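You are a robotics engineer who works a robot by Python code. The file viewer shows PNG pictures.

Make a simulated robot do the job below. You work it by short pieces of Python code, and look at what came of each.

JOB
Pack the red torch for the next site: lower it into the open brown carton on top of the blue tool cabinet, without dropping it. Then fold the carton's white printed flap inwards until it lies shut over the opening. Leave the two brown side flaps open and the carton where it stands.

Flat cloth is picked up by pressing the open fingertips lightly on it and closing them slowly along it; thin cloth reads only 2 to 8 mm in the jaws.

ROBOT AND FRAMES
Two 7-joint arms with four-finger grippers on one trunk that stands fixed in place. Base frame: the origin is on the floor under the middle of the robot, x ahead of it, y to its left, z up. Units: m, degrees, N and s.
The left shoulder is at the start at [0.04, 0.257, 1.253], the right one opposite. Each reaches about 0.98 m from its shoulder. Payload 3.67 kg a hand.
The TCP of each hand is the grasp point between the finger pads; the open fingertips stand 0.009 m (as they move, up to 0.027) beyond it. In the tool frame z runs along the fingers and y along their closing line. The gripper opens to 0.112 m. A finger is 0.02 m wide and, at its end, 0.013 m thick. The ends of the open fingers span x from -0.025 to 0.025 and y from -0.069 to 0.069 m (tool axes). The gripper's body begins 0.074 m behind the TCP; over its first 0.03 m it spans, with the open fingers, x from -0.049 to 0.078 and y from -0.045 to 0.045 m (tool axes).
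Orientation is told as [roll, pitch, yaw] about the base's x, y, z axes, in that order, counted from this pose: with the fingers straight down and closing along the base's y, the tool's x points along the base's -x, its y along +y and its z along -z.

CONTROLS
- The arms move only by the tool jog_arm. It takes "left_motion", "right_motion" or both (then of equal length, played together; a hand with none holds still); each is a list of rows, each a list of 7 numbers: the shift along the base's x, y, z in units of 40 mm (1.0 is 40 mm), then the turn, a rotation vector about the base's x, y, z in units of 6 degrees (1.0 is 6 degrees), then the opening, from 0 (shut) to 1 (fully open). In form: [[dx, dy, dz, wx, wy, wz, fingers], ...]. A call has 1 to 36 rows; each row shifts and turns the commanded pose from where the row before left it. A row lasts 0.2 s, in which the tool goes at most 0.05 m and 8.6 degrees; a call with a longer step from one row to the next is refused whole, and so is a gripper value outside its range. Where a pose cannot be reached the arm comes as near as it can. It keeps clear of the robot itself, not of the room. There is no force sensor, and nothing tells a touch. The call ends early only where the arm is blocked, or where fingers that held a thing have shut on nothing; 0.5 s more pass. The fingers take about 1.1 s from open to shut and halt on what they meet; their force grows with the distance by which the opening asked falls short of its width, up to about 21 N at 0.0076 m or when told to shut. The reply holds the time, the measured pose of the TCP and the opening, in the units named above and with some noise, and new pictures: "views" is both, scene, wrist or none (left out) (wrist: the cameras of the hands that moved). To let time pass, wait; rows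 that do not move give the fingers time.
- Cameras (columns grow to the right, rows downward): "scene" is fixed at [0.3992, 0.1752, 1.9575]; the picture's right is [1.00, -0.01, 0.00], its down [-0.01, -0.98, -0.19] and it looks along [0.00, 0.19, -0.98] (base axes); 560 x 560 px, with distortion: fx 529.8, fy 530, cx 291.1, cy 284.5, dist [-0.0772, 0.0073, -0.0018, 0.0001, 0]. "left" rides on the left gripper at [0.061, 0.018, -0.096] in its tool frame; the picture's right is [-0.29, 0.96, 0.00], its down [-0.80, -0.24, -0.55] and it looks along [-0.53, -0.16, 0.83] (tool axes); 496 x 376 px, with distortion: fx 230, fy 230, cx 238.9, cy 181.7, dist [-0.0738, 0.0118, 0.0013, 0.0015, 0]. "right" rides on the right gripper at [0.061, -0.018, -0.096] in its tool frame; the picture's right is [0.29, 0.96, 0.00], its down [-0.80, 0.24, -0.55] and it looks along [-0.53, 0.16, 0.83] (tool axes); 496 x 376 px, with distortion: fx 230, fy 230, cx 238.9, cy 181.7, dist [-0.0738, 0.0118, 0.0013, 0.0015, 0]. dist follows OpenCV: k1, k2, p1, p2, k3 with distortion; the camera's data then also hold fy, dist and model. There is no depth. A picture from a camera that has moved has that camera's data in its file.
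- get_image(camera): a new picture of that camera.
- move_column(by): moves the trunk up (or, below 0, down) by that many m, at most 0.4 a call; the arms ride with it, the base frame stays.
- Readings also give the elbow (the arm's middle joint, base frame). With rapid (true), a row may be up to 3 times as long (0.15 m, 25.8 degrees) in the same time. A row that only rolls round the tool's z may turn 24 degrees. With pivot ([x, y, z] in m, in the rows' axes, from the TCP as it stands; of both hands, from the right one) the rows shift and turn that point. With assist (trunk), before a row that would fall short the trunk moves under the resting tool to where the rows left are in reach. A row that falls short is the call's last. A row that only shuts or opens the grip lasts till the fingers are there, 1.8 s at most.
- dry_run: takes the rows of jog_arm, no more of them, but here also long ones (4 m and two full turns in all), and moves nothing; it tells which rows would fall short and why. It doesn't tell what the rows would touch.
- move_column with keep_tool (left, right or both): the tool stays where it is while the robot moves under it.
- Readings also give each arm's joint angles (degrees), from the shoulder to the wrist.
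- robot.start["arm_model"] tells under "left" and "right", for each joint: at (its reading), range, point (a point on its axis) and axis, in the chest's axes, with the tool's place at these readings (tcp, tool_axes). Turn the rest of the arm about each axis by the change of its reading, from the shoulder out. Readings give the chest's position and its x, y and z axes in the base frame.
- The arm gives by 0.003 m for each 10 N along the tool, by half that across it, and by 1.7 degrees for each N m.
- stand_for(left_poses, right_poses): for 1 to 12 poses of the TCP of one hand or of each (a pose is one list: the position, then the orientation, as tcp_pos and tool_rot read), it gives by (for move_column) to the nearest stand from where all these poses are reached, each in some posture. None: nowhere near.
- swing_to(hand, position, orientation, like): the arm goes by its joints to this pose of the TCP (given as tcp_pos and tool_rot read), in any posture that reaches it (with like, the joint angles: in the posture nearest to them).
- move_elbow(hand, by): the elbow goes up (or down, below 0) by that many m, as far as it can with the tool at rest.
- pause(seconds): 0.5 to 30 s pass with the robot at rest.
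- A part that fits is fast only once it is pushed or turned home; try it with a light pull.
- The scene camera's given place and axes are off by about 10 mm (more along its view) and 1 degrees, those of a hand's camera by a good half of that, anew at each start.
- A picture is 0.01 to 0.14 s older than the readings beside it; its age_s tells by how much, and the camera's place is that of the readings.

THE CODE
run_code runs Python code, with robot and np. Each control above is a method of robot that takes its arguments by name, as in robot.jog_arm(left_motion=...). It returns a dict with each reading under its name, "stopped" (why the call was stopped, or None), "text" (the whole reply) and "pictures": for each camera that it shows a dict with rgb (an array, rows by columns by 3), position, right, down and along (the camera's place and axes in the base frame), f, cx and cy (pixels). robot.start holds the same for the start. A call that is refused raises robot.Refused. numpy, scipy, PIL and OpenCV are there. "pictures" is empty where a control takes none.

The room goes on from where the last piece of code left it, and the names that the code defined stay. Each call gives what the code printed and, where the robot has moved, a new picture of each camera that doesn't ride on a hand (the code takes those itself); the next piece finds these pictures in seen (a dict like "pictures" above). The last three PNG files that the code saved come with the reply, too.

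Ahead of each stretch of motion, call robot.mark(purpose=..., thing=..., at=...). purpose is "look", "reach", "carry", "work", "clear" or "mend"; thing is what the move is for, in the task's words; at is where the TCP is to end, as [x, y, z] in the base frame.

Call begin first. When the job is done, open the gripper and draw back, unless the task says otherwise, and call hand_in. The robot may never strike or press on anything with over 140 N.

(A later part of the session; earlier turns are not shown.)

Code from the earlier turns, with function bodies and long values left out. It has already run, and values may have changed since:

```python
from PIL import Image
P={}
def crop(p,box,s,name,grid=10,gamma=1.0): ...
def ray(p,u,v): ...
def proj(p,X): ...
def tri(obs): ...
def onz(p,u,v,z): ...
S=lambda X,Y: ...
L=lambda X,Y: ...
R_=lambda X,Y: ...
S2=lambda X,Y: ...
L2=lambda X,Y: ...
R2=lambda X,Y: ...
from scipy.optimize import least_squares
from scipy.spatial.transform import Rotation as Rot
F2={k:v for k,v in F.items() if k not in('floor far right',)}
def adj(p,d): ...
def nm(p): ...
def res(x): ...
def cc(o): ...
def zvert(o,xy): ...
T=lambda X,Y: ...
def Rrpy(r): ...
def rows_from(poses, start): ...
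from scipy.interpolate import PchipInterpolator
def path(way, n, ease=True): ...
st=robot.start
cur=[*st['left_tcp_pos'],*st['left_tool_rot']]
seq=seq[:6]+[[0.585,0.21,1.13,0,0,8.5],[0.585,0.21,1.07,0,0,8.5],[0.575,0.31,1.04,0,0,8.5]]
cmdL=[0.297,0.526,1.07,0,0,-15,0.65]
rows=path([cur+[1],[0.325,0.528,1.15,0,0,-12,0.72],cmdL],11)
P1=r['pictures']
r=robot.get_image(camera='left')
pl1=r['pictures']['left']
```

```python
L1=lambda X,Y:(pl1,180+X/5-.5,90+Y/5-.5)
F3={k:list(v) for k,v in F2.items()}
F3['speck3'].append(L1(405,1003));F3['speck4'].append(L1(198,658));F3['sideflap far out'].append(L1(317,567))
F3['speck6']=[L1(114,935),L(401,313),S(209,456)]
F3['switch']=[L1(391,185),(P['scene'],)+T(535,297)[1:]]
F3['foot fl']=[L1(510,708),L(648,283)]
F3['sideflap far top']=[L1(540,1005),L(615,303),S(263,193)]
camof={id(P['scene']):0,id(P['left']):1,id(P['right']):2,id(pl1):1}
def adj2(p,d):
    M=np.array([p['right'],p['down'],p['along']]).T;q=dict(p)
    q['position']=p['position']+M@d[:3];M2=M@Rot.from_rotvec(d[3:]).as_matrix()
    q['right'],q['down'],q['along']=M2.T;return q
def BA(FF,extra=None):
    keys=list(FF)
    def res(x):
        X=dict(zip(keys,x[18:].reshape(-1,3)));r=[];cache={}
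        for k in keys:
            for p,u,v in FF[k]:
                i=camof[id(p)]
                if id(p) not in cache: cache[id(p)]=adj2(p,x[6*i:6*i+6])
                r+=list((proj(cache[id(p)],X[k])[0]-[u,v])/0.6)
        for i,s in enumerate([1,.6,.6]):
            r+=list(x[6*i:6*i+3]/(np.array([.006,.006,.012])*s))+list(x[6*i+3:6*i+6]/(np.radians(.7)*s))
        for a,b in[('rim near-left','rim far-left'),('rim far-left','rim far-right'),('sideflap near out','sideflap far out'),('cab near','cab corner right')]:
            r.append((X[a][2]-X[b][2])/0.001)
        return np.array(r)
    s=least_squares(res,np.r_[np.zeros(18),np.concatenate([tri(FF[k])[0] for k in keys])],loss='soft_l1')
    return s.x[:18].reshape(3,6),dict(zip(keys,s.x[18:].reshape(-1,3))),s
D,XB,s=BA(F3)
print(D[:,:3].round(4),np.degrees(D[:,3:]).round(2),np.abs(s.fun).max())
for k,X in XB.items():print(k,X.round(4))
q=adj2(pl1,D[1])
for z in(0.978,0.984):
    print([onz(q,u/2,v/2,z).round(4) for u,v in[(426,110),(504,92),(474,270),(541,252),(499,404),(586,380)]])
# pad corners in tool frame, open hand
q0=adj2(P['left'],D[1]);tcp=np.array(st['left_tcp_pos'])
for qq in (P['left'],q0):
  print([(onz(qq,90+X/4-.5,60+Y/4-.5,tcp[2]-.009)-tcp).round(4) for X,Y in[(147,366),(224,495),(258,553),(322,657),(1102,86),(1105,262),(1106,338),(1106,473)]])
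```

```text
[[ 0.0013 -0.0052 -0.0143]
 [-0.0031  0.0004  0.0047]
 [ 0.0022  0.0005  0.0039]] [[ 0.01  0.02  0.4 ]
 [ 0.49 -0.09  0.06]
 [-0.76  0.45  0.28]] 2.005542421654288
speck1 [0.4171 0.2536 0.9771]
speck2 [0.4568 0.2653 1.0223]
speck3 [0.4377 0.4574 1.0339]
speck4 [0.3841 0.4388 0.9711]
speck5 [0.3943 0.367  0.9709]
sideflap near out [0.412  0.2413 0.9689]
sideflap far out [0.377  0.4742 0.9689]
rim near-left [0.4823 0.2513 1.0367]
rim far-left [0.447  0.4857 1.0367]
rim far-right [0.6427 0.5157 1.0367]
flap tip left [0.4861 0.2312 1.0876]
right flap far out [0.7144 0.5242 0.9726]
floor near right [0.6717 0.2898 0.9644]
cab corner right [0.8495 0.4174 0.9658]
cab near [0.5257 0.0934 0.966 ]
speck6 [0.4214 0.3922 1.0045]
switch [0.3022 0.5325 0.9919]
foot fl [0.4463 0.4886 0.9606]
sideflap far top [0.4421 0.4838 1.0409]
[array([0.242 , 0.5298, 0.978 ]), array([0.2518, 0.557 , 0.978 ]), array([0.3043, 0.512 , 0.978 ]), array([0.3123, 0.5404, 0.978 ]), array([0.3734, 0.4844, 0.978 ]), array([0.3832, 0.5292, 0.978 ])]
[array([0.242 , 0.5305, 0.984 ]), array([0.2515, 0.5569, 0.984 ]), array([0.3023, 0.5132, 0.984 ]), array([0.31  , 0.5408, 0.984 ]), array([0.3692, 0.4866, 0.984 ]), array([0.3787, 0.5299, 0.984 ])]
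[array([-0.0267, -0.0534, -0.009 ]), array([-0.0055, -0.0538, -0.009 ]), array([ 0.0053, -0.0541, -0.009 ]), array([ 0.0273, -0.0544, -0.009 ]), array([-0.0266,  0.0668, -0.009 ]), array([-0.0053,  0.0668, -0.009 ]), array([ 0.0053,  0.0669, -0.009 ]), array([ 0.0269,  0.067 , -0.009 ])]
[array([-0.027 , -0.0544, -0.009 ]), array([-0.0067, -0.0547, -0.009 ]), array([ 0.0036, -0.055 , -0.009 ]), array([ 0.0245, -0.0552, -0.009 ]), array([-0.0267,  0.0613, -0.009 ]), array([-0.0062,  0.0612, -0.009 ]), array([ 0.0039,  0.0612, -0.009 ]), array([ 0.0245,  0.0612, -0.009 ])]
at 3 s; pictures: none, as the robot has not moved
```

```python
robot.mark(purpose='reach',thing='red torch',at=[0.298,0.527,0.991])
nxt=[0.298,0.527,0.991,0,0,-15,0.6]
rows=path([cmdL,nxt],5);cmdL=nxt
r=robot.jog_arm(left_motion=rows+[[0,0,0,0,0,0,0.0]],views='wrist');print(r['text']);cmdL[6]=0
pl2=r['pictures']['left'];rg=r
crop(pl2,(0,0,496,376),2,'a.png',grid=20)
```

```text
time_s: 5.4
left_tcp_pos: [0.298, 0.5269, 0.994]
left_tool_rot: [-0.2, -0.2, -14.7]
left_finger_gap: 0.0296
left_joint angles: [39.4, 125.2, -60.4, 131.5, 101.7, -61.6, -3.9]
left_elbow: [-0.0625, 0.5599, 1.4034]
right_tcp_pos: [0.5031, 0.0743, 1.2525]
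right_tool_rot: [0.0, 0.1, -0.1]
right_finger_gap: 0.112
right_joint angles: [126.8, 10.6, -102.9, 82.9, -53.7, 90.0, -111.8]
right_elbow: [0.3226, -0.2871, 1.4587]
left joints allow a turn about the tool's z of: [170.0, -190.0]
trunk travel left (down, up): [-0.374, 0.14]
chest position: [0.0046, 0.0043, 1.2521]
chest axes: [[1.0, 0.0, -0.0032], [0.0, 1.0, -0.0023], [0.0032, 0.0023, 1.0]]
at 5 s; pictures: scene, a.png
```

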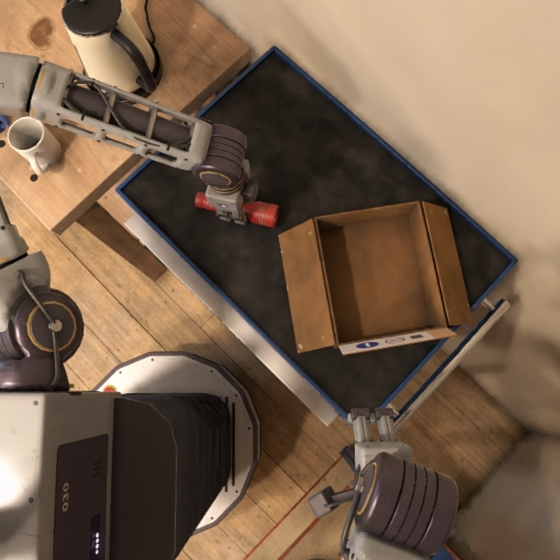

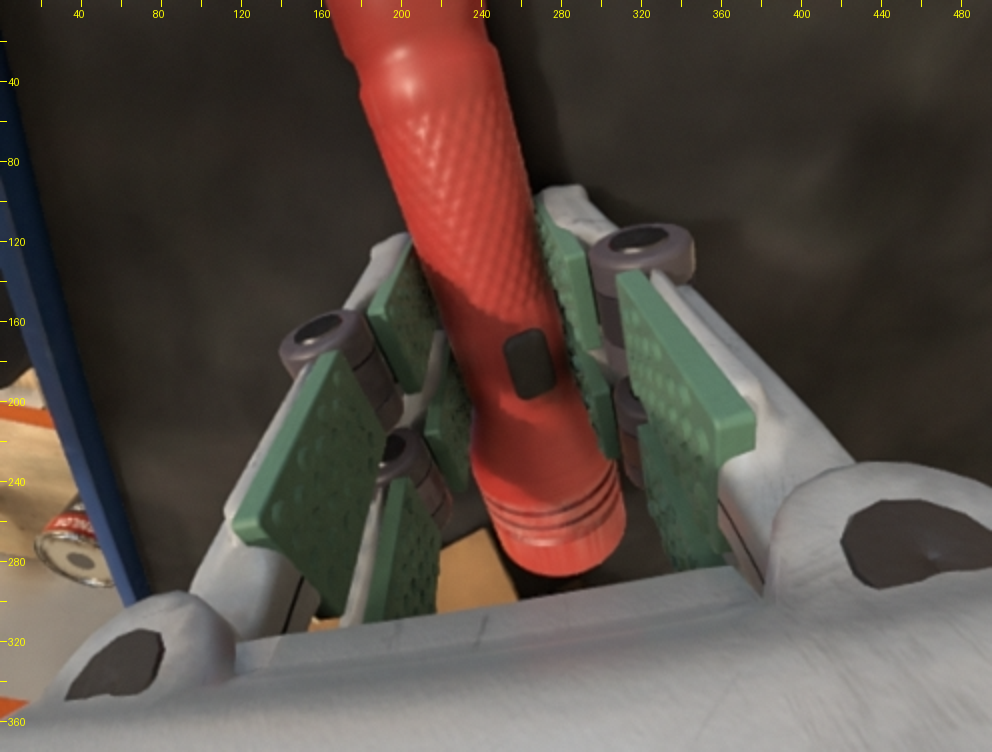

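```python
robot.mark(purpose='carry',thing='red torch',at=[0.559,0.398,0.996])
nxt=[0.559,0.398,1.08,0,0,-40,0]
rows=path([cmdL,[0.302,0.525,1.06,0,0,-15,0],[0.36,0.497,1.112,0,0,-21,0],[0.51,0.42,1.112,0,0,-37,0],nxt],15);cmdL=nxt
r=robot.jog_arm(left_motion=rows,views='wrist');print(r['text'])
pl3=r['pictures']['left'];r3=r
crop(pl3,(0,0,496,376),2,'a.png',grid=20)
```

```text
time_s: 9.6
left_tcp_pos: [0.5575, 0.3974, 1.0836]
left_tool_rot: [0.0, 0.1, -39.9]
left_finger_gap: 0.0296
left_joint angles: [61.2, 63.1, -46.6, 100.1, 79.8, -108.8, -9.4]
left_elbow: [0.209, 0.5584, 1.182]
right_tcp_pos: [0.5028, 0.0745, 1.2527]
right_tool_rot: [0.0, 0.1, -0.1]
right_finger_gap: 0.112
right_joint angles: [127.0, 10.6, -102.8, 83.2, -53.6, 90.0, -111.6]
right_elbow: [0.3247, -0.2893, 1.4585]
left joints allow a turn about the tool's z of: [160.0, -180.0]
trunk travel left (down, up): [-0.374, 0.14]
chest position: [0.0064, 0.0026, 1.2525]
chest axes: [[1.0, 0.0, -0.0046], [0.0, 1.0, -0.0021], [0.0046, 0.0021, 1.0]]
at 10 s; pictures: scene, a.png
```

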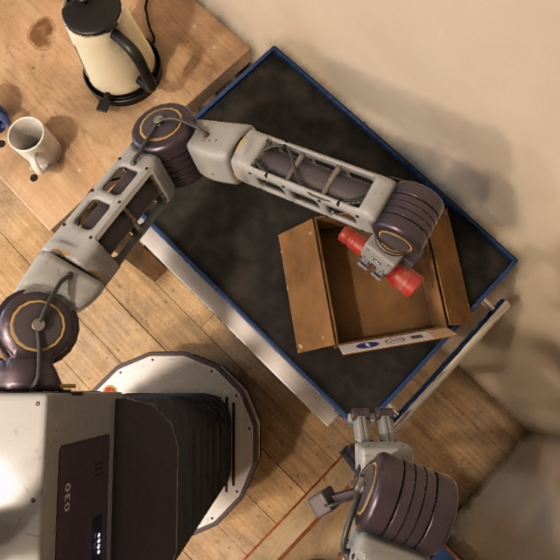

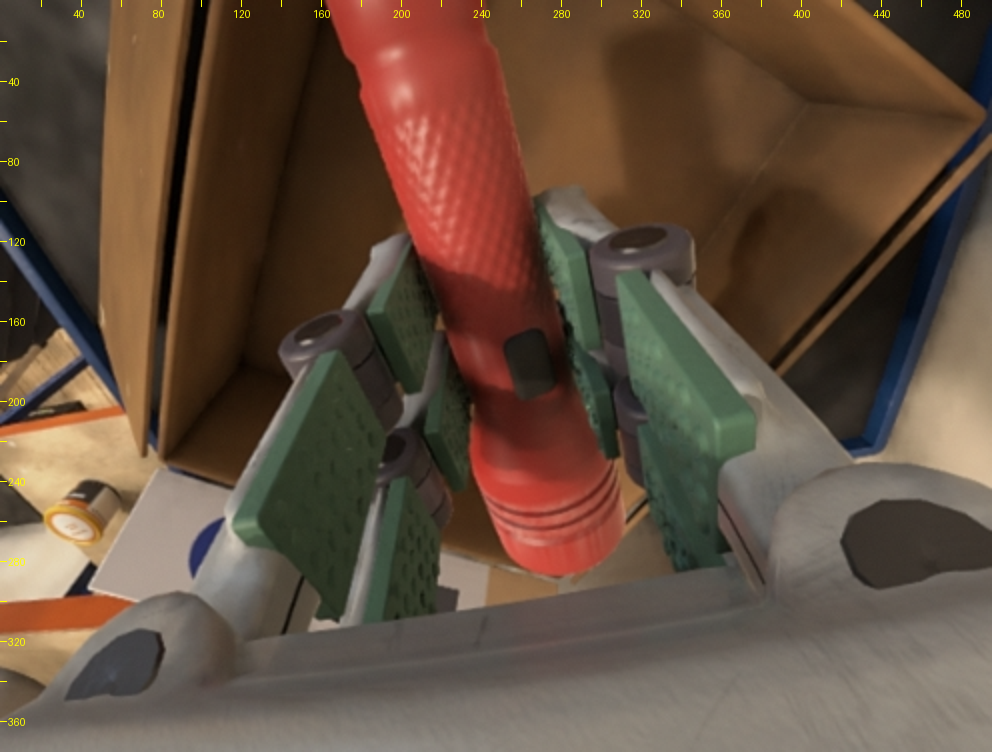

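```python
camof[id(pl3)]=1
L3=lambda X,Y:(pl3,X/2-.5,Y/2-.5)
F3['rim far-right'].append(L3(985,117));F3['rim near-left'].append(L3(163,461));F3['flap tip left'].append(L3(88,591))
F3['floor far right']=[L3(808,101),S(748,182)]
F3['flap hinge left']=[L3(163,468),S(392,827),L(155,578)]
F3['cab corner right'].append(L3(884,453))
D,XB,s=BA(F3)
print(D[:,:3].round(4),np.degrees(D[:,3:]).round(2),np.abs(s.fun).max())
for k,X in XB.items():print(k,X.round(4))
q=adj2(pl3,D[1]);p,d=ray(q,*L3(243,366)[1:]);xy=XB['rim near-left'][:2]+.0015;t=np.dot(xy-p[:2],d[:2])/np.dot(d[:2],d[:2]);print(p+t*d)
nxt=[0.560,0.398,0.994,0,0,-40,0]
print(robot.dry_run(left_motion=path([cmdL,nxt],7))['text'])
```

```text
[[ 0.0031 -0.0033 -0.0108]
 [-0.0014  0.0014  0.0113]
 [ 0.0005  0.0016  0.009 ]] [[-0.03  0.25  0.13]
 [ 0.28 -0.26 -0.13]
 [-1.12  0.33  0.  ]] 2.657305119130149
speck1 [0.4233 0.2517 0.9735]
speck2 [0.4627 0.2637 1.0189]
speck3 [0.4431 0.4559 1.0295]
speck4 [0.3897 0.4368 0.9663]
speck5 [0.4002 0.365  0.9666]
sideflap near out [0.4183 0.2395 0.9645]
sideflap far out [0.3826 0.4723 0.9641]
rim near-left [0.4882 0.2494 1.0342]
rim far-left [0.4523 0.4843 1.0339]
rim far-right [0.6471 0.515  1.0338]
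flap tip left [0.4914 0.2298 1.0847]
right flap far out [0.7193 0.5231 0.9703]
floor near right [0.6776 0.2888 0.9624]
cab corner right [0.855  0.4172 0.9647]
cab near [0.5319 0.0922 0.9647]
speck6 [0.4271 0.3904 1.0001]
switch [0.3074 0.5307 0.9864]
foot fl [0.4522 0.4866 0.9553]
sideflap far top [0.4476 0.4824 1.0362]
floor far right [0.6477 0.5137 0.9506]
flap hinge left [0.4896 0.248  1.0367]
[0.49125544 0.25059579 0.95919061]
every row is in reach
at 10 s; pictures: scene
```

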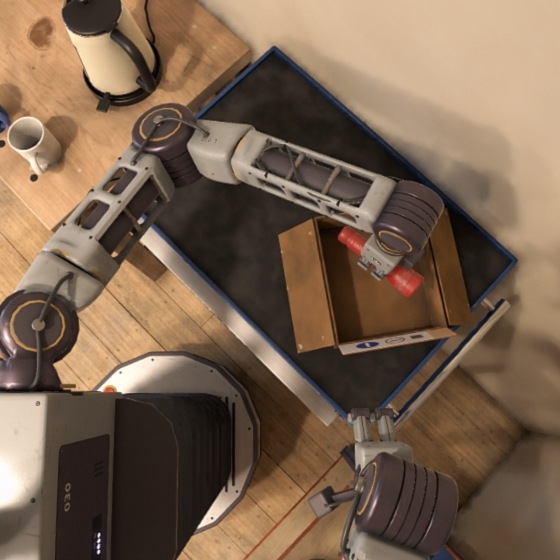

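```python
robot.mark(purpose='carry',thing='red torch',at=[0.564,0.397,0.994])
nxt=[0.564,0.397,0.9935,0,0,-40,0]
r=robot.jog_arm(left_motion=path([cmdL,nxt],7),views='wrist');print(r['text']);cmdL=nxt
pl4=r['pictures']['left']
crop(pl4,(0,0,496,376),2,'a.png',grid=20)
```

```text
time_s: 11.3
left_tcp_pos: [0.5636, 0.3975, 0.9986]
left_tool_rot: [-0.1, 0.0, -39.8]
left_finger_gap: 0.0296
left_joint angles: [53.7, 63.3, -49.0, 99.4, 75.7, -99.8, -10.6]
left_elbow: [0.1973, 0.5601, 1.1627]
right_tcp_pos: [0.503, 0.0744, 1.2526]
right_tool_rot: [0.0, 0.1, -0.1]
right_finger_gap: 0.112
right_joint angles: [127.0, 10.6, -102.8, 83.2, -53.6, 90.0, -111.6]
right_elbow: [0.3247, -0.2893, 1.4585]
left joints allow a turn about the tool's z of: [160.0, -190.0]
trunk travel left (down, up): [-0.374, 0.14]
chest position: [0.0064, 0.0026, 1.2526]
chest axes: [[1.0, 0.0, -0.0046], [0.0, 1.0, -0.0021], [0.0046, 0.0021, 1.0]]
at 11 s; pictures: scene, a.png
```

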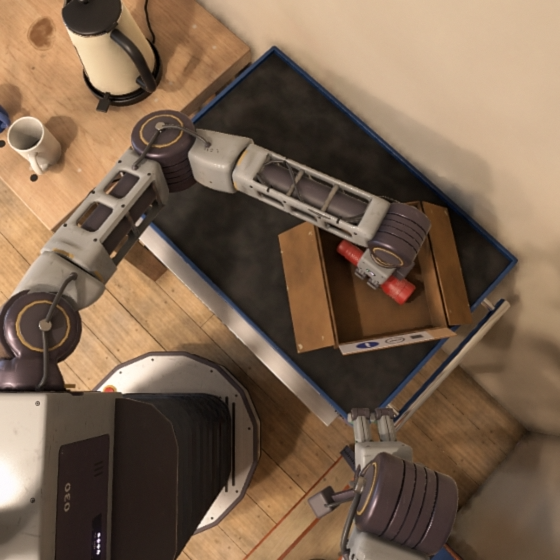

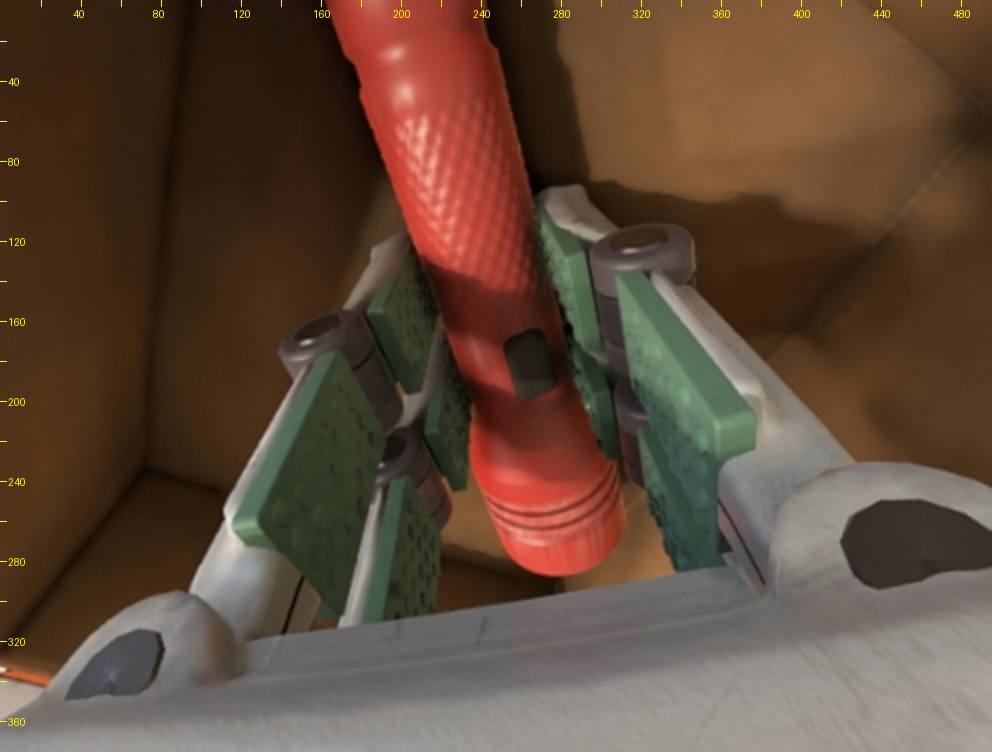

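```python
robot.mark(purpose='clear',thing='red torch',at=[0.52,0.47,1.2])
rows=[[0,0,-.0015/.04,0,0,0,0.24],[0,0,0,0,0,0,0.36],[0,0,0,0,0,0,0.52]]
cmdL[2]-=.0015;cmdL[6]=.52
nxt=[0.52,0.47,1.2,0,0,-52,1]
rows+=path([cmdL,[0.563,0.399,1.075,0,0,-40,.6],nxt],10);cmdL=nxt
r=robot.jog_arm(left_motion=rows,views='both');print(r['text'])
pl5=r['pictures']['left'];ps5=r['pictures']['scene'];r5=r
crop(pl5,(0,0,496,376),2,'a.png',grid=20)
crop(ps5,(260,180,500,380),4,'b.png')
```

```text
time_s: 14.8
left_tcp_pos: [0.5185, 0.4677, 1.2026]
left_tool_rot: [0.1, -0.2, -51.8]
left_finger_gap: 0.112
left_joint angles: [82.4, 72.9, -57.2, 97.6, 91.0, -115.3, -27.5]
left_elbow: [0.1716, 0.5831, 1.253]
right_tcp_pos: [0.5028, 0.0743, 1.2523]
right_tool_rot: [0.0, 0.1, -0.1]
right_finger_gap: 0.112
right_joint angles: [126.8, 10.7, -102.9, 83.4, -53.8, 89.8, -111.6]
right_elbow: [0.3269, -0.2907, 1.4572]
left joints allow a turn about the tool's z of: [140.0, -200.0]
trunk travel left (down, up): [-0.374, 0.14]
chest position: [0.0049, 0.0028, 1.2549]
chest axes: [[1.0, -0.0001, -0.0041], [0.0001, 1.0, -0.0023], [0.0041, 0.0023, 1.0]]
at 15 s; pictures: scene, a.png, b.png
```

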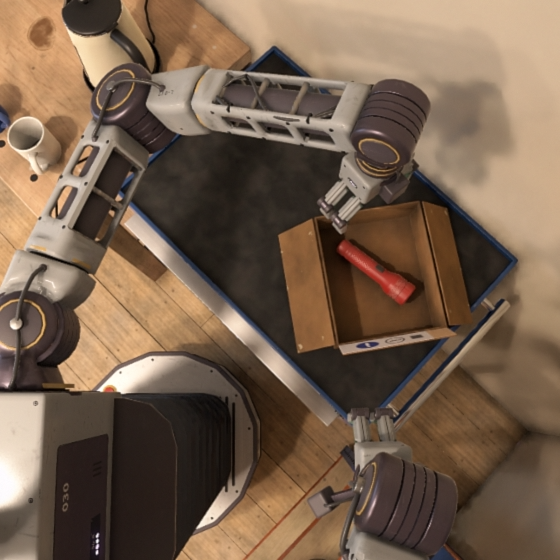

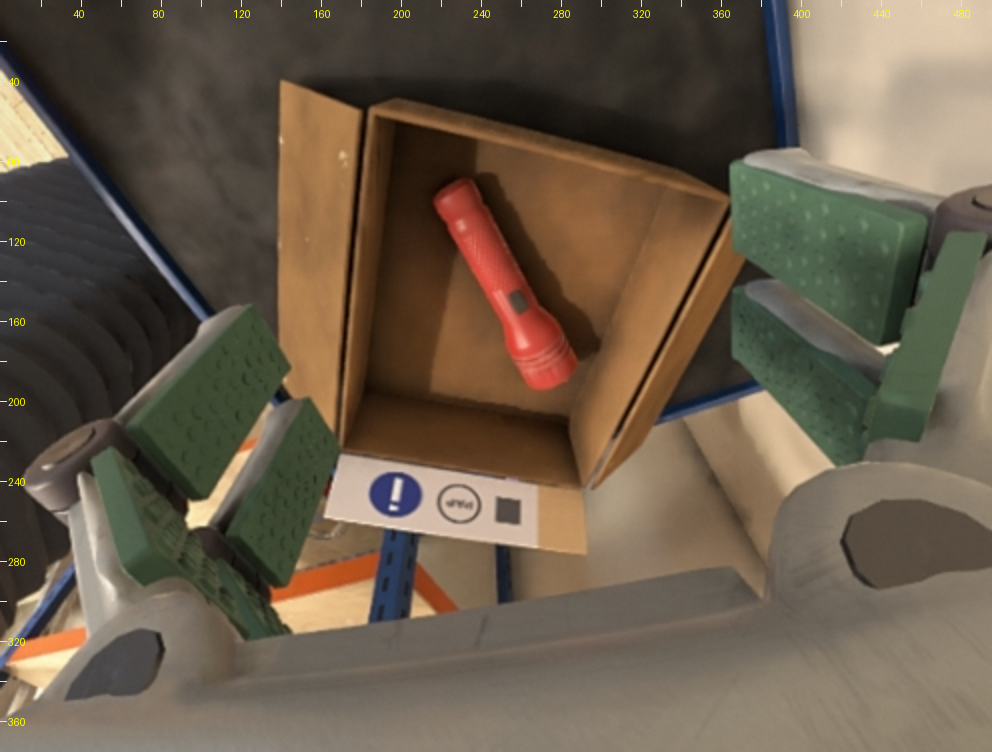

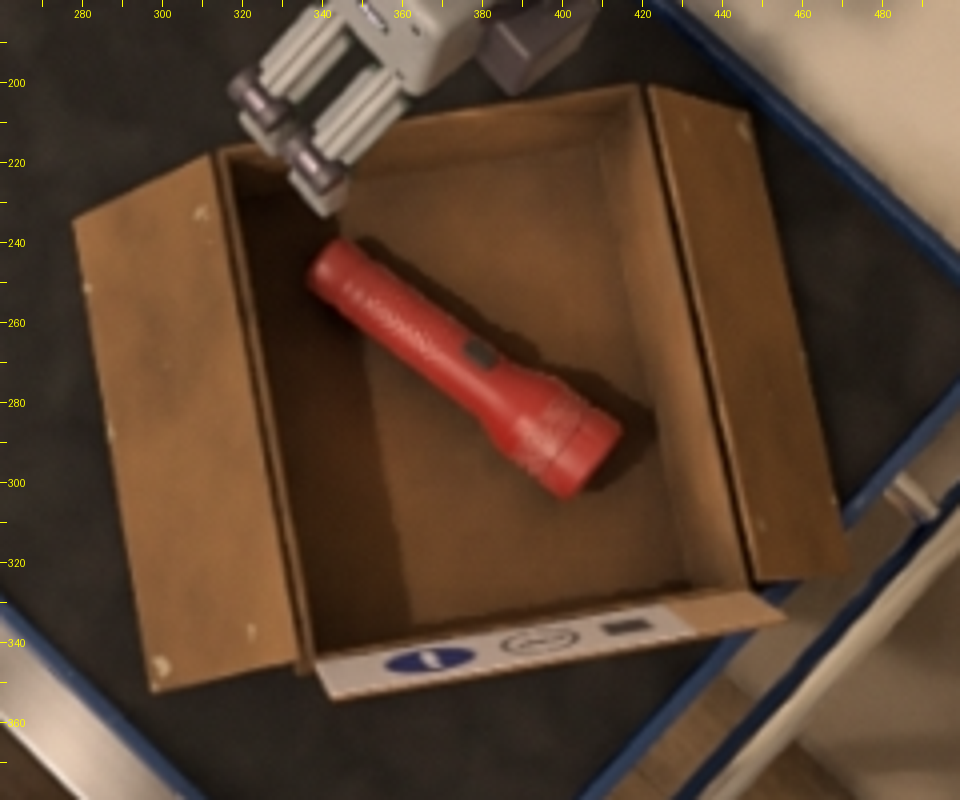

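```python
camof[id(pl5)]=1
L5=lambda X,Y:(pl5,X/2-.5,Y/2-.5)
F3['rim far-right'].append(L5(728,200));F3['rim far-left'].append(L5(372,110));F3['flap tip left'].append(L5(324,517));F3['flap hinge left'].append(L5(340,453))
F3['speck3'].append(L5(344,156));F3['speck4'].append(L5(281,140));F3['speck5'].append(L5(279,243));F3['sideflap far out'].append(L5(281,79))
F3['flap tip right']=[L5(587,555),S(984,773)];F3['flap hinge right']=[L5(584,490),S(940,738)]
F3['blue']=[L5(395.5,494),S(538,825)];F3['sq']=[L5(508.5,511),S(784,784)]
F3['floor near right'].append(L5(569,422))
D,XB,s=BA(F3)
print(D[:,:3].round(4),np.degrees(D[:,3:]).round(2),np.abs(s.fun).max())
for k,X in XB.items():
    if 'flap ' in k or 'rim' in k or k in('blue','sq'):print(k,X.round(4))
H=(XB['flap hinge left']+XB['flap hinge right'])/2
eu=XB['flap hinge right']-XB['flap hinge left']+XB['flap tip right']-XB['flap tip left'];eu[2]=0;eu/=np.linalg.norm(eu);ev=np.array([-eu[1],eu[0],0]);ez=np.array([0,0,1.])
tp=(XB['flap tip left']+XB['flap tip right'])/2-H
print(H,np.degrees(np.arctan2(eu[1],eu[0])),tp@ev,tp[2],np.hypot(tp@ev,tp[2]),np.degrees(np.arctan2(tp[2],tp@ev)))
yaw=8.7
def FP(v,h,g=0,yw=None,u=0.0): return [*(H+u*eu+v*ev+(h+0.027)*ez),0,0,yaw if yw is None else yw,g]
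way=[cmdL,FP(0.06,0.095,0.1,-5),FP(-0.025,0.075,0,6),FP(-0.046,0.038)]
rowsA=path(way,14)
print(np.round(way,3));print(robot.dry_run(left_motion=rowsA+path([way[-1],FP(0,0.04),FP(0.04,-0.02)],8))['text'])
```

```text
[[ 0.0026 -0.0042 -0.0109]
 [-0.0011  0.0001  0.0087]
 [ 0.0025  0.0028  0.0086]] [[ 0.05  0.25 -0.02]
 [ 0.12 -0.02 -0.2 ]
 [-1.22  0.49 -0.13]] 2.914431406044687
sideflap near out [0.4184 0.2418 0.9663]
sideflap far out [0.3819 0.4741 0.9659]
rim near-left [0.4882 0.2518 1.0361]
rim far-left [0.4519 0.4862 1.0362]
rim far-right [0.6454 0.5169 1.0366]
flap tip left [0.4914 0.2323 1.0863]
right flap far out [0.7181 0.5258 0.9731]
sideflap far top [0.4468 0.4845 1.0381]
flap hinge left [0.4892 0.2503 1.0384]
flap tip right [0.685  0.2635 1.0857]
flap hinge right [0.6845 0.2805 1.0361]
blue [0.5363 0.2494 1.0621]
sq [0.6221 0.2626 1.0619]
[0.58685454 0.26539928 1.03724685] 8.962294799872447 -0.017489387502479803 0.048722108004621845 0.05176603600456512 109.74621157874304
[[  0.52    0.47    1.2     0.      0.    -52.      1.   ]
 [  0.578   0.325   1.159   0.      0.     -5.      0.1  ]
 [  0.591   0.241   1.139   0.      0.      6.      0.   ]
 [  0.594   0.22    1.102   0.      0.      8.7     0.   ]]
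every row is in reach
at 15 s; pictures: scene
```

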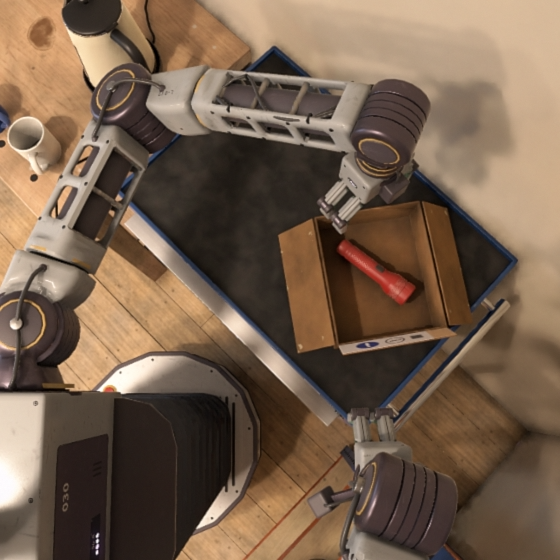

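```python
way=[cmdL,FP(0.06,0.098,0.0,-5),FP(-0.034,0.076,0,7),FP(-0.048,0.035)]
robot.mark(purpose='reach',thing='white printed flap',at=[float(v) for v in way[-1][:3]])
r=robot.jog_arm(left_motion=path(way,14),views='both');print(r['text']);cmdL=way[-1]
pl6=r['pictures']['left'];pr6=robot.get_image(camera='right')['pictures']['right'];r6=r
crop(pl6,(0,0,496,376),2,'a.png',grid=20)
crop(pr6,(230,30,496,330),3,'b.png')
```

```text
time_s: 18.1
left_tcp_pos: [0.5933, 0.2153, 1.1033]
left_tool_rot: [0.2, 0.2, 8.8]
left_finger_gap: 0.0
left_joint angles: [86.5, 45.8, -75.2, 95.5, 88.5, -102.5, 57.9]
left_elbow: [0.3057, 0.4873, 1.2429]
right_tcp_pos: [0.5031, 0.0742, 1.2528]
right_tool_rot: [0.0, 0.1, -0.1]
right_finger_gap: 0.112
right_joint angles: [127.2, 10.4, -102.8, 82.9, -53.4, 90.2, -111.6]
right_elbow: [0.3263, -0.2875, 1.4555]
left joints allow a turn about the tool's z of: [230.0, -110.0]
trunk travel left (down, up): [-0.374, 0.14]
chest position: [0.0064, 0.0015, 1.2503]
chest axes: [[1.0, 0.0, -0.005], [0.0, 1.0, -0.0013], [0.005, 0.0013, 1.0]]
at 18 s; pictures: scene, a.png, b.png
```

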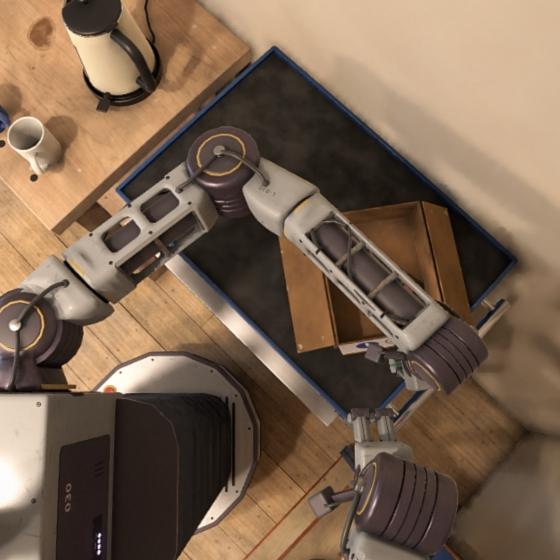

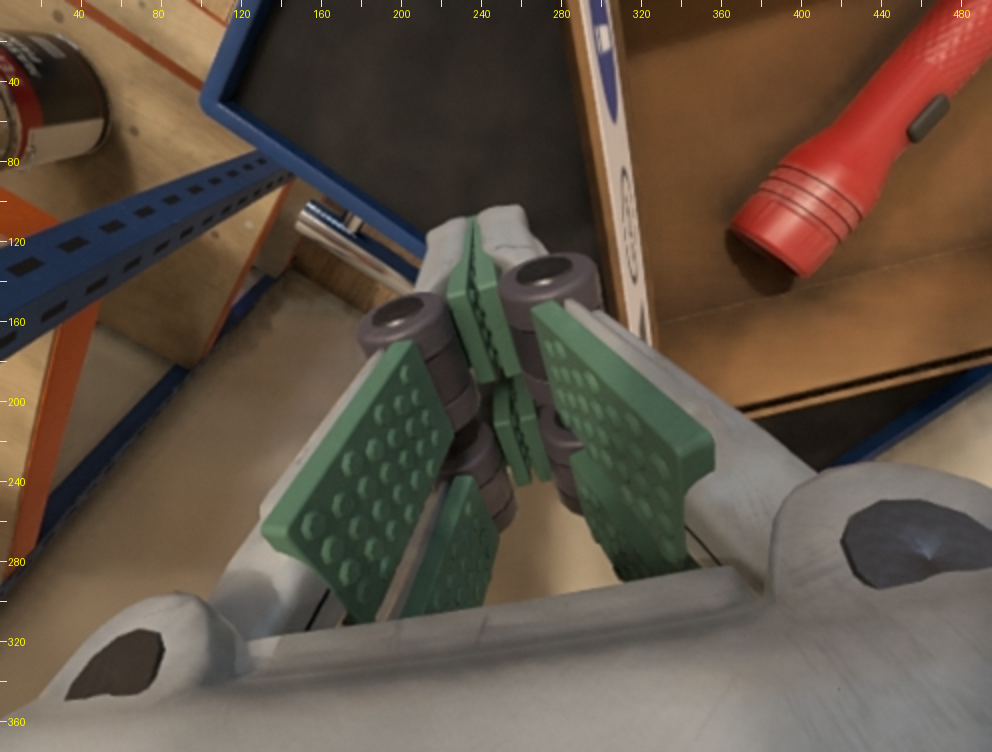

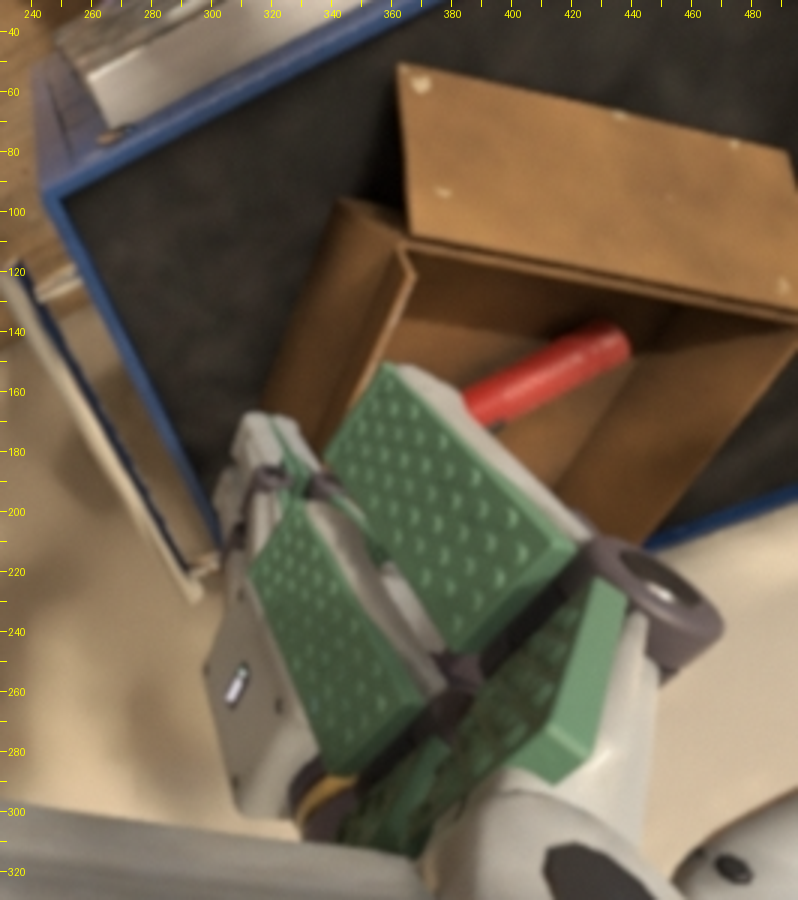

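```python
X,e=tri([(adj2(pl6,D[1]),236,108),(adj2(pr6,D[2]),230+268/3-.5,30+416/3-.5)]);print(X,e,X-r6['left_tcp_pos'],(X-H)@ev,X[2]-H[2])
nxt=FP(0.006,0.032)
robot.mark(purpose='work',thing='white printed flap',at=[float(v) for v in FP(0.042,-0.004)[:3]])
r=robot.jog_arm(left_motion=path([cmdL,FP(-0.02,0.035),nxt],7),views='both');print(r['text']);cmdL=nxt
pl7=r['pictures']['left'];pr7=robot.get_image(camera='right')['pictures']['right'];r7=r
crop(pl7,(0,0,496,376),2,'a.png',grid=20)
crop(pr7,(230,30,496,330),3,'b.png')
```

```text
[0.56965571 0.2154853  1.07733414] [0.0032, 0.0032] [-0.02364429  0.0001853  -0.02596586] -0.046625283656202096 0.040087285592973254
time_s: 19.9
left_tcp_pos: [0.5854, 0.2693, 1.0998]
left_tool_rot: [0.1, 0.2, 8.8]
left_finger_gap: 0.0
left_joint angles: [85.1, 52.7, -73.9, 97.6, 88.4, -102.5, 53.1]
left_elbow: [0.2783, 0.5181, 1.241]
right_tcp_pos: [0.503, 0.0743, 1.2526]
right_tool_rot: [0.0, 0.1, -0.1]
right_finger_gap: 0.112
right_joint angles: [127.2, 10.5, -102.8, 83.0, -53.4, 90.1, -111.7]
right_elbow: [0.3263, -0.2875, 1.4555]
left joints allow a turn about the tool's z of: [220.0, -120.0]
trunk travel left (down, up): [-0.374, 0.14]
chest position: [0.0061, 0.0018, 1.2504]
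chest axes: [[1.0, 0.0, -0.0048], [0.0, 1.0, -0.0016], [0.0048, 0.0016, 1.0]]
at 20 s; pictures: scene, a.png, b.png
```

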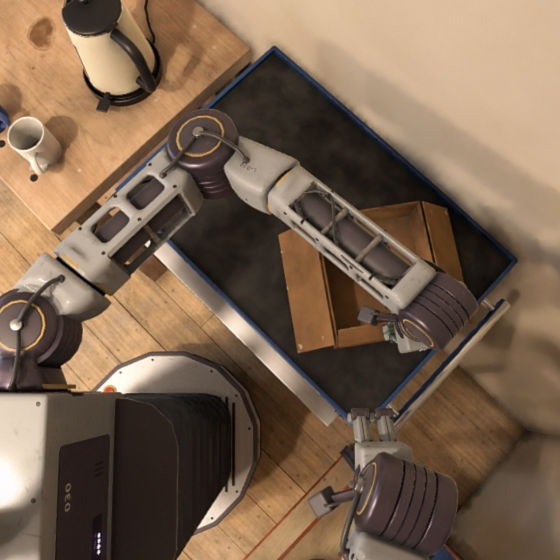

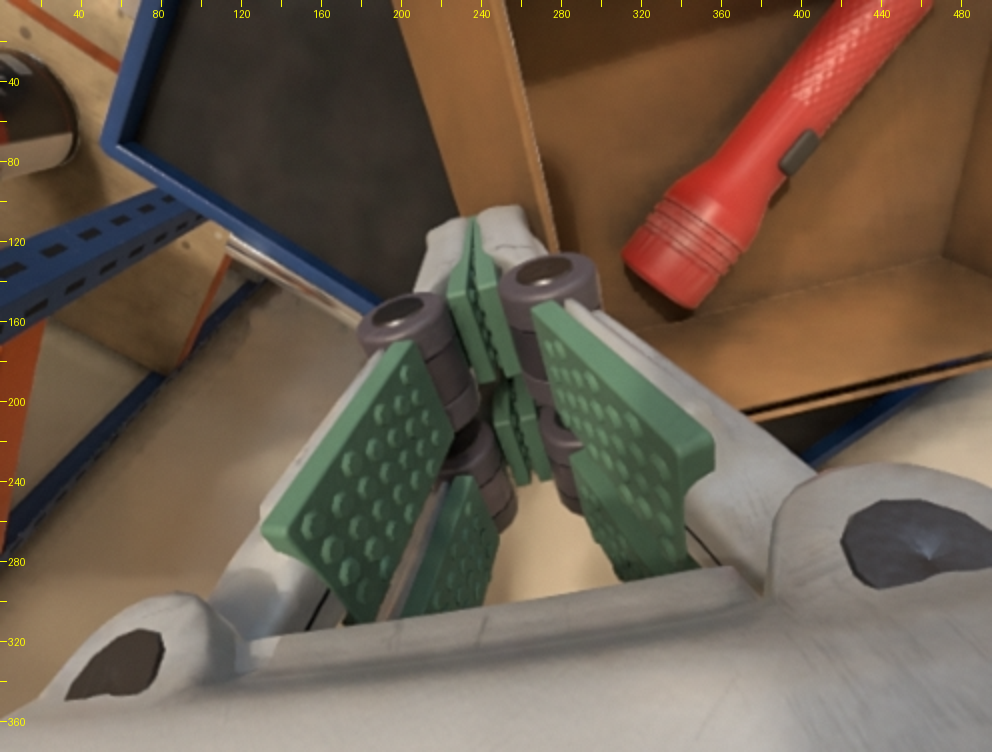

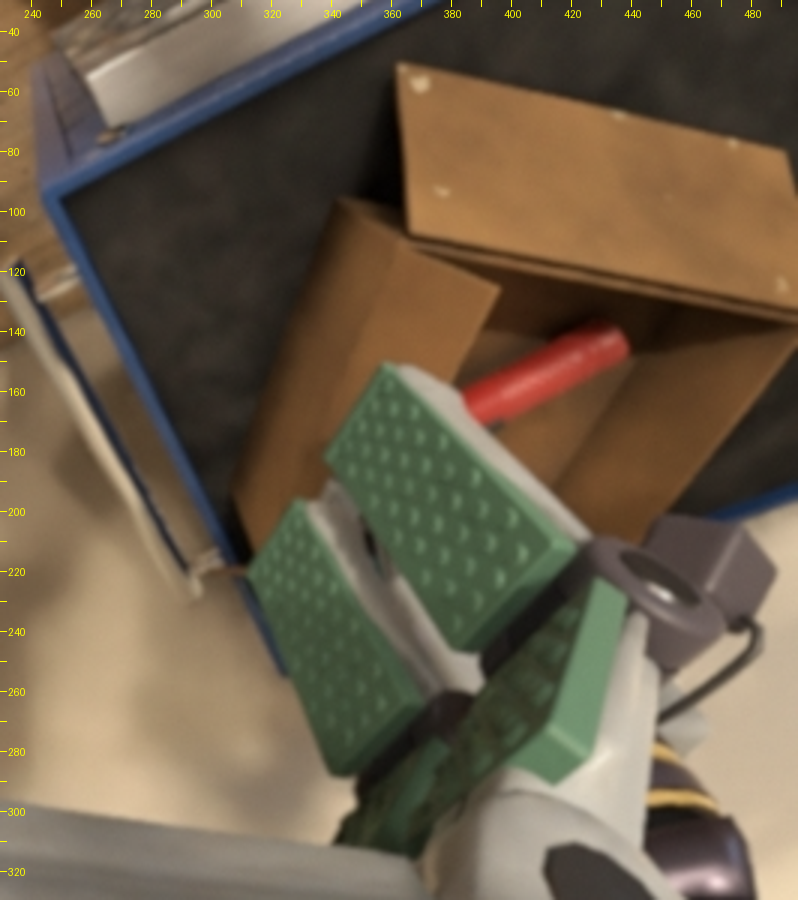

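```python
nxt=FP(0.039,-0.004)
r=robot.jog_arm(left_motion=path([cmdL,FP(0.022,0.023),FP(0.034,0.01),nxt],7),views='both');print(r['text']);cmdL=nxt
def flapview(pr,name):
    from PIL import ImageDraw
    box=(335,85,435,165);s_=9
    crop(pr,box,s_,name);im=Image.open(name);d=ImageDraw.Draw(im)
    h0=H+eu*((XB['flap tip left']-H)@eu);q=adj2(pr,D[2])
    for a in range(-50,120,10):
        u,v=proj(q,h0+0.052*(np.cos(np.radians(a))*ev+np.sin(np.radians(a))*ez))[0]
        X,Y=(u-box[0]+.5)*s_,(v-box[1]+.5)*s_;d.ellipse([X-2,Y-2,X+2,Y+2],fill='cyan');d.text((X+4,Y),str(a),fill='cyan')
    im.save(name)
pl8=r['pictures']['left'];pr8=robot.get_image(camera='right')['pictures']['right'];r8=r
crop(pl8,(0,0,496,376),2,'a.png',grid=20)
flapview(pr8,'b.png');flapview(pr7,'c.png')
```

```text
time_s: 21.7
left_tcp_pos: [0.5799, 0.3036, 1.0695]
left_tool_rot: [0.1, -0.2, 8.7]
left_finger_gap: 0.0
left_joint angles: [81.8, 57.3, -74.1, 99.3, 86.6, -99.4, 49.9]
left_elbow: [0.2557, 0.5345, 1.2285]
right_tcp_pos: [0.5015, 0.0736, 1.2532]
right_tool_rot: [0.1, 0.0, -0.1]
right_finger_gap: 0.112
right_joint angles: [127.1, 10.5, -102.8, 82.9, -53.4, 90.1, -111.7]
right_elbow: [0.3259, -0.2871, 1.4582]
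left joints allow a turn about the tool's z of: [220.0, -120.0]
trunk travel left (down, up): [-0.374, 0.14]
chest position: [0.0048, 0.0013, 1.2499]
chest axes: [[1.0, -0.0001, -0.0041], [0.0001, 1.0, -0.001], [0.0041, 0.001, 1.0]]
at 22 s; pictures: scene, a.png, b.png, c.png
```

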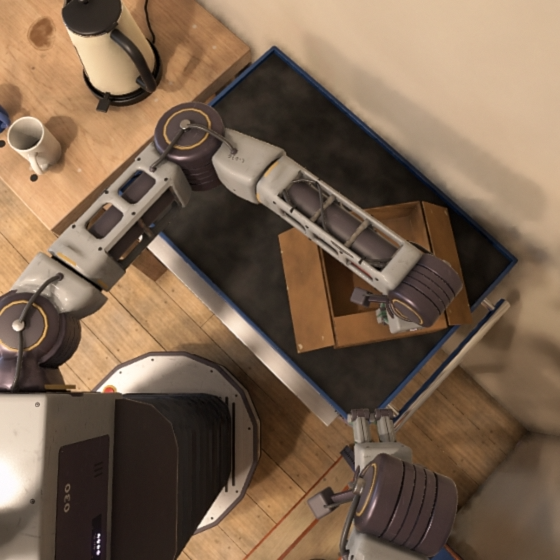

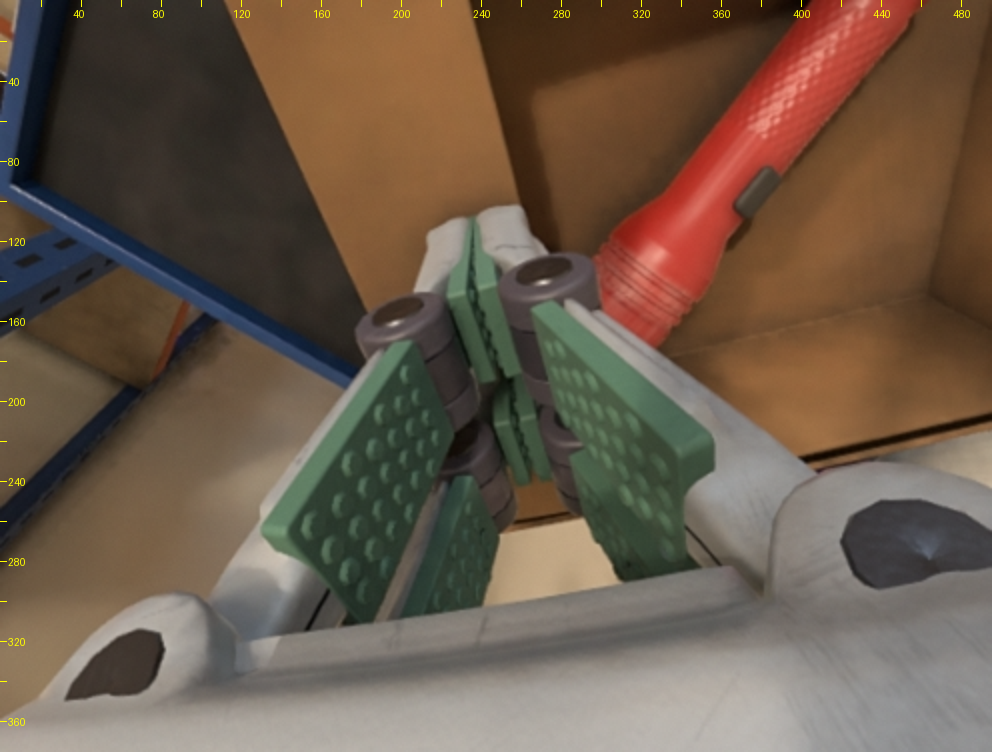

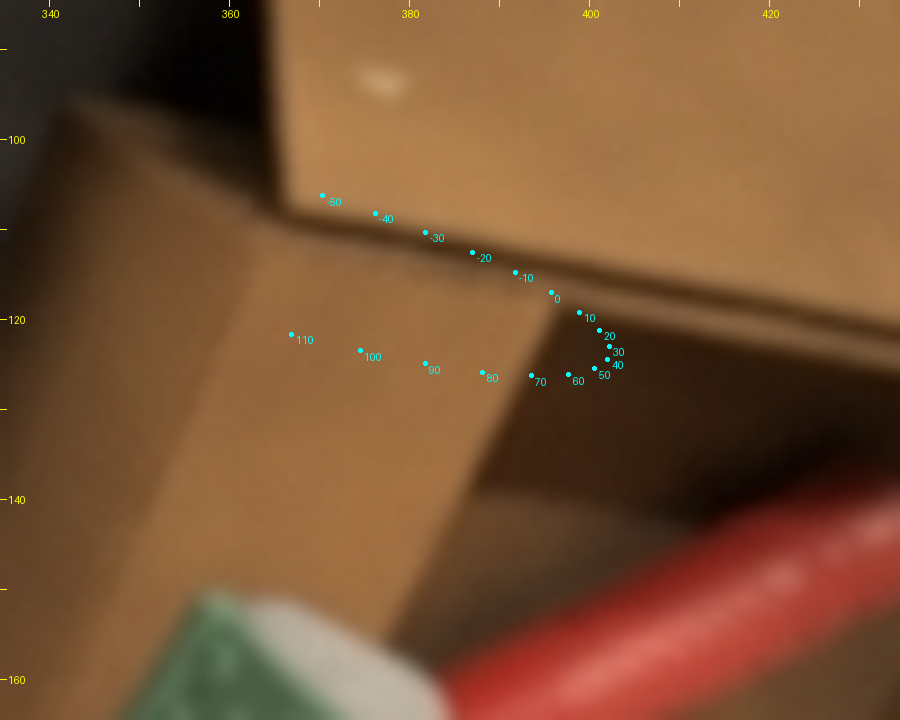

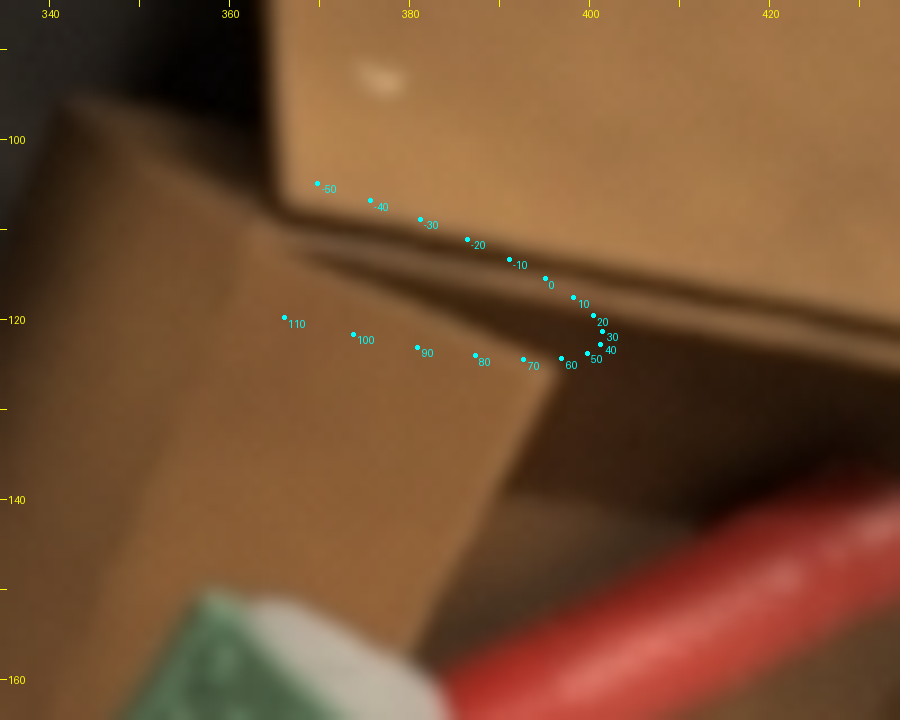

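```python
nxt=FP(0.039,0.06)
robot.mark(purpose='clear',thing='white printed flap',at=[float(v) for v in nxt[:3]])
r=robot.jog_arm(left_motion=path([cmdL,nxt],5),views='both');print(r['text']);cmdL=nxt
pl9=r['pictures']['left'];pr9=robot.get_image(camera='right')['pictures']['right'];r9=r
crop(pl9,(0,0,496,376),2,'a.png',grid=20)
flapview(pr9,'b.png')
```

```text
time_s: 23.1
left_tcp_pos: [0.5809, 0.3018, 1.1266]
left_tool_rot: [0.0, 0.1, 8.8]
left_finger_gap: 0.0
left_joint angles: [86.4, 55.7, -72.0, 97.4, 89.6, -105.1, 50.0]
left_elbow: [0.2629, 0.5316, 1.2496]
right_tcp_pos: [0.5022, 0.0742, 1.2525]
right_tool_rot: [0.0, 0.1, -0.1]
right_finger_gap: 0.112
right_joint angles: [127.1, 10.5, -102.9, 83.2, -53.5, 89.9, -111.6]
right_elbow: [0.3258, -0.2906, 1.4603]
left joints allow a turn about the tool's z of: [220.0, -120.0]
trunk travel left (down, up): [-0.374, 0.14]
chest position: [0.0043, 0.0025, 1.2529]
chest axes: [[1.0, 0.0, -0.0048], [0.0, 1.0, -0.0016], [0.0048, 0.0016, 1.0]]
at 23 s; pictures: scene, a.png, b.png
```

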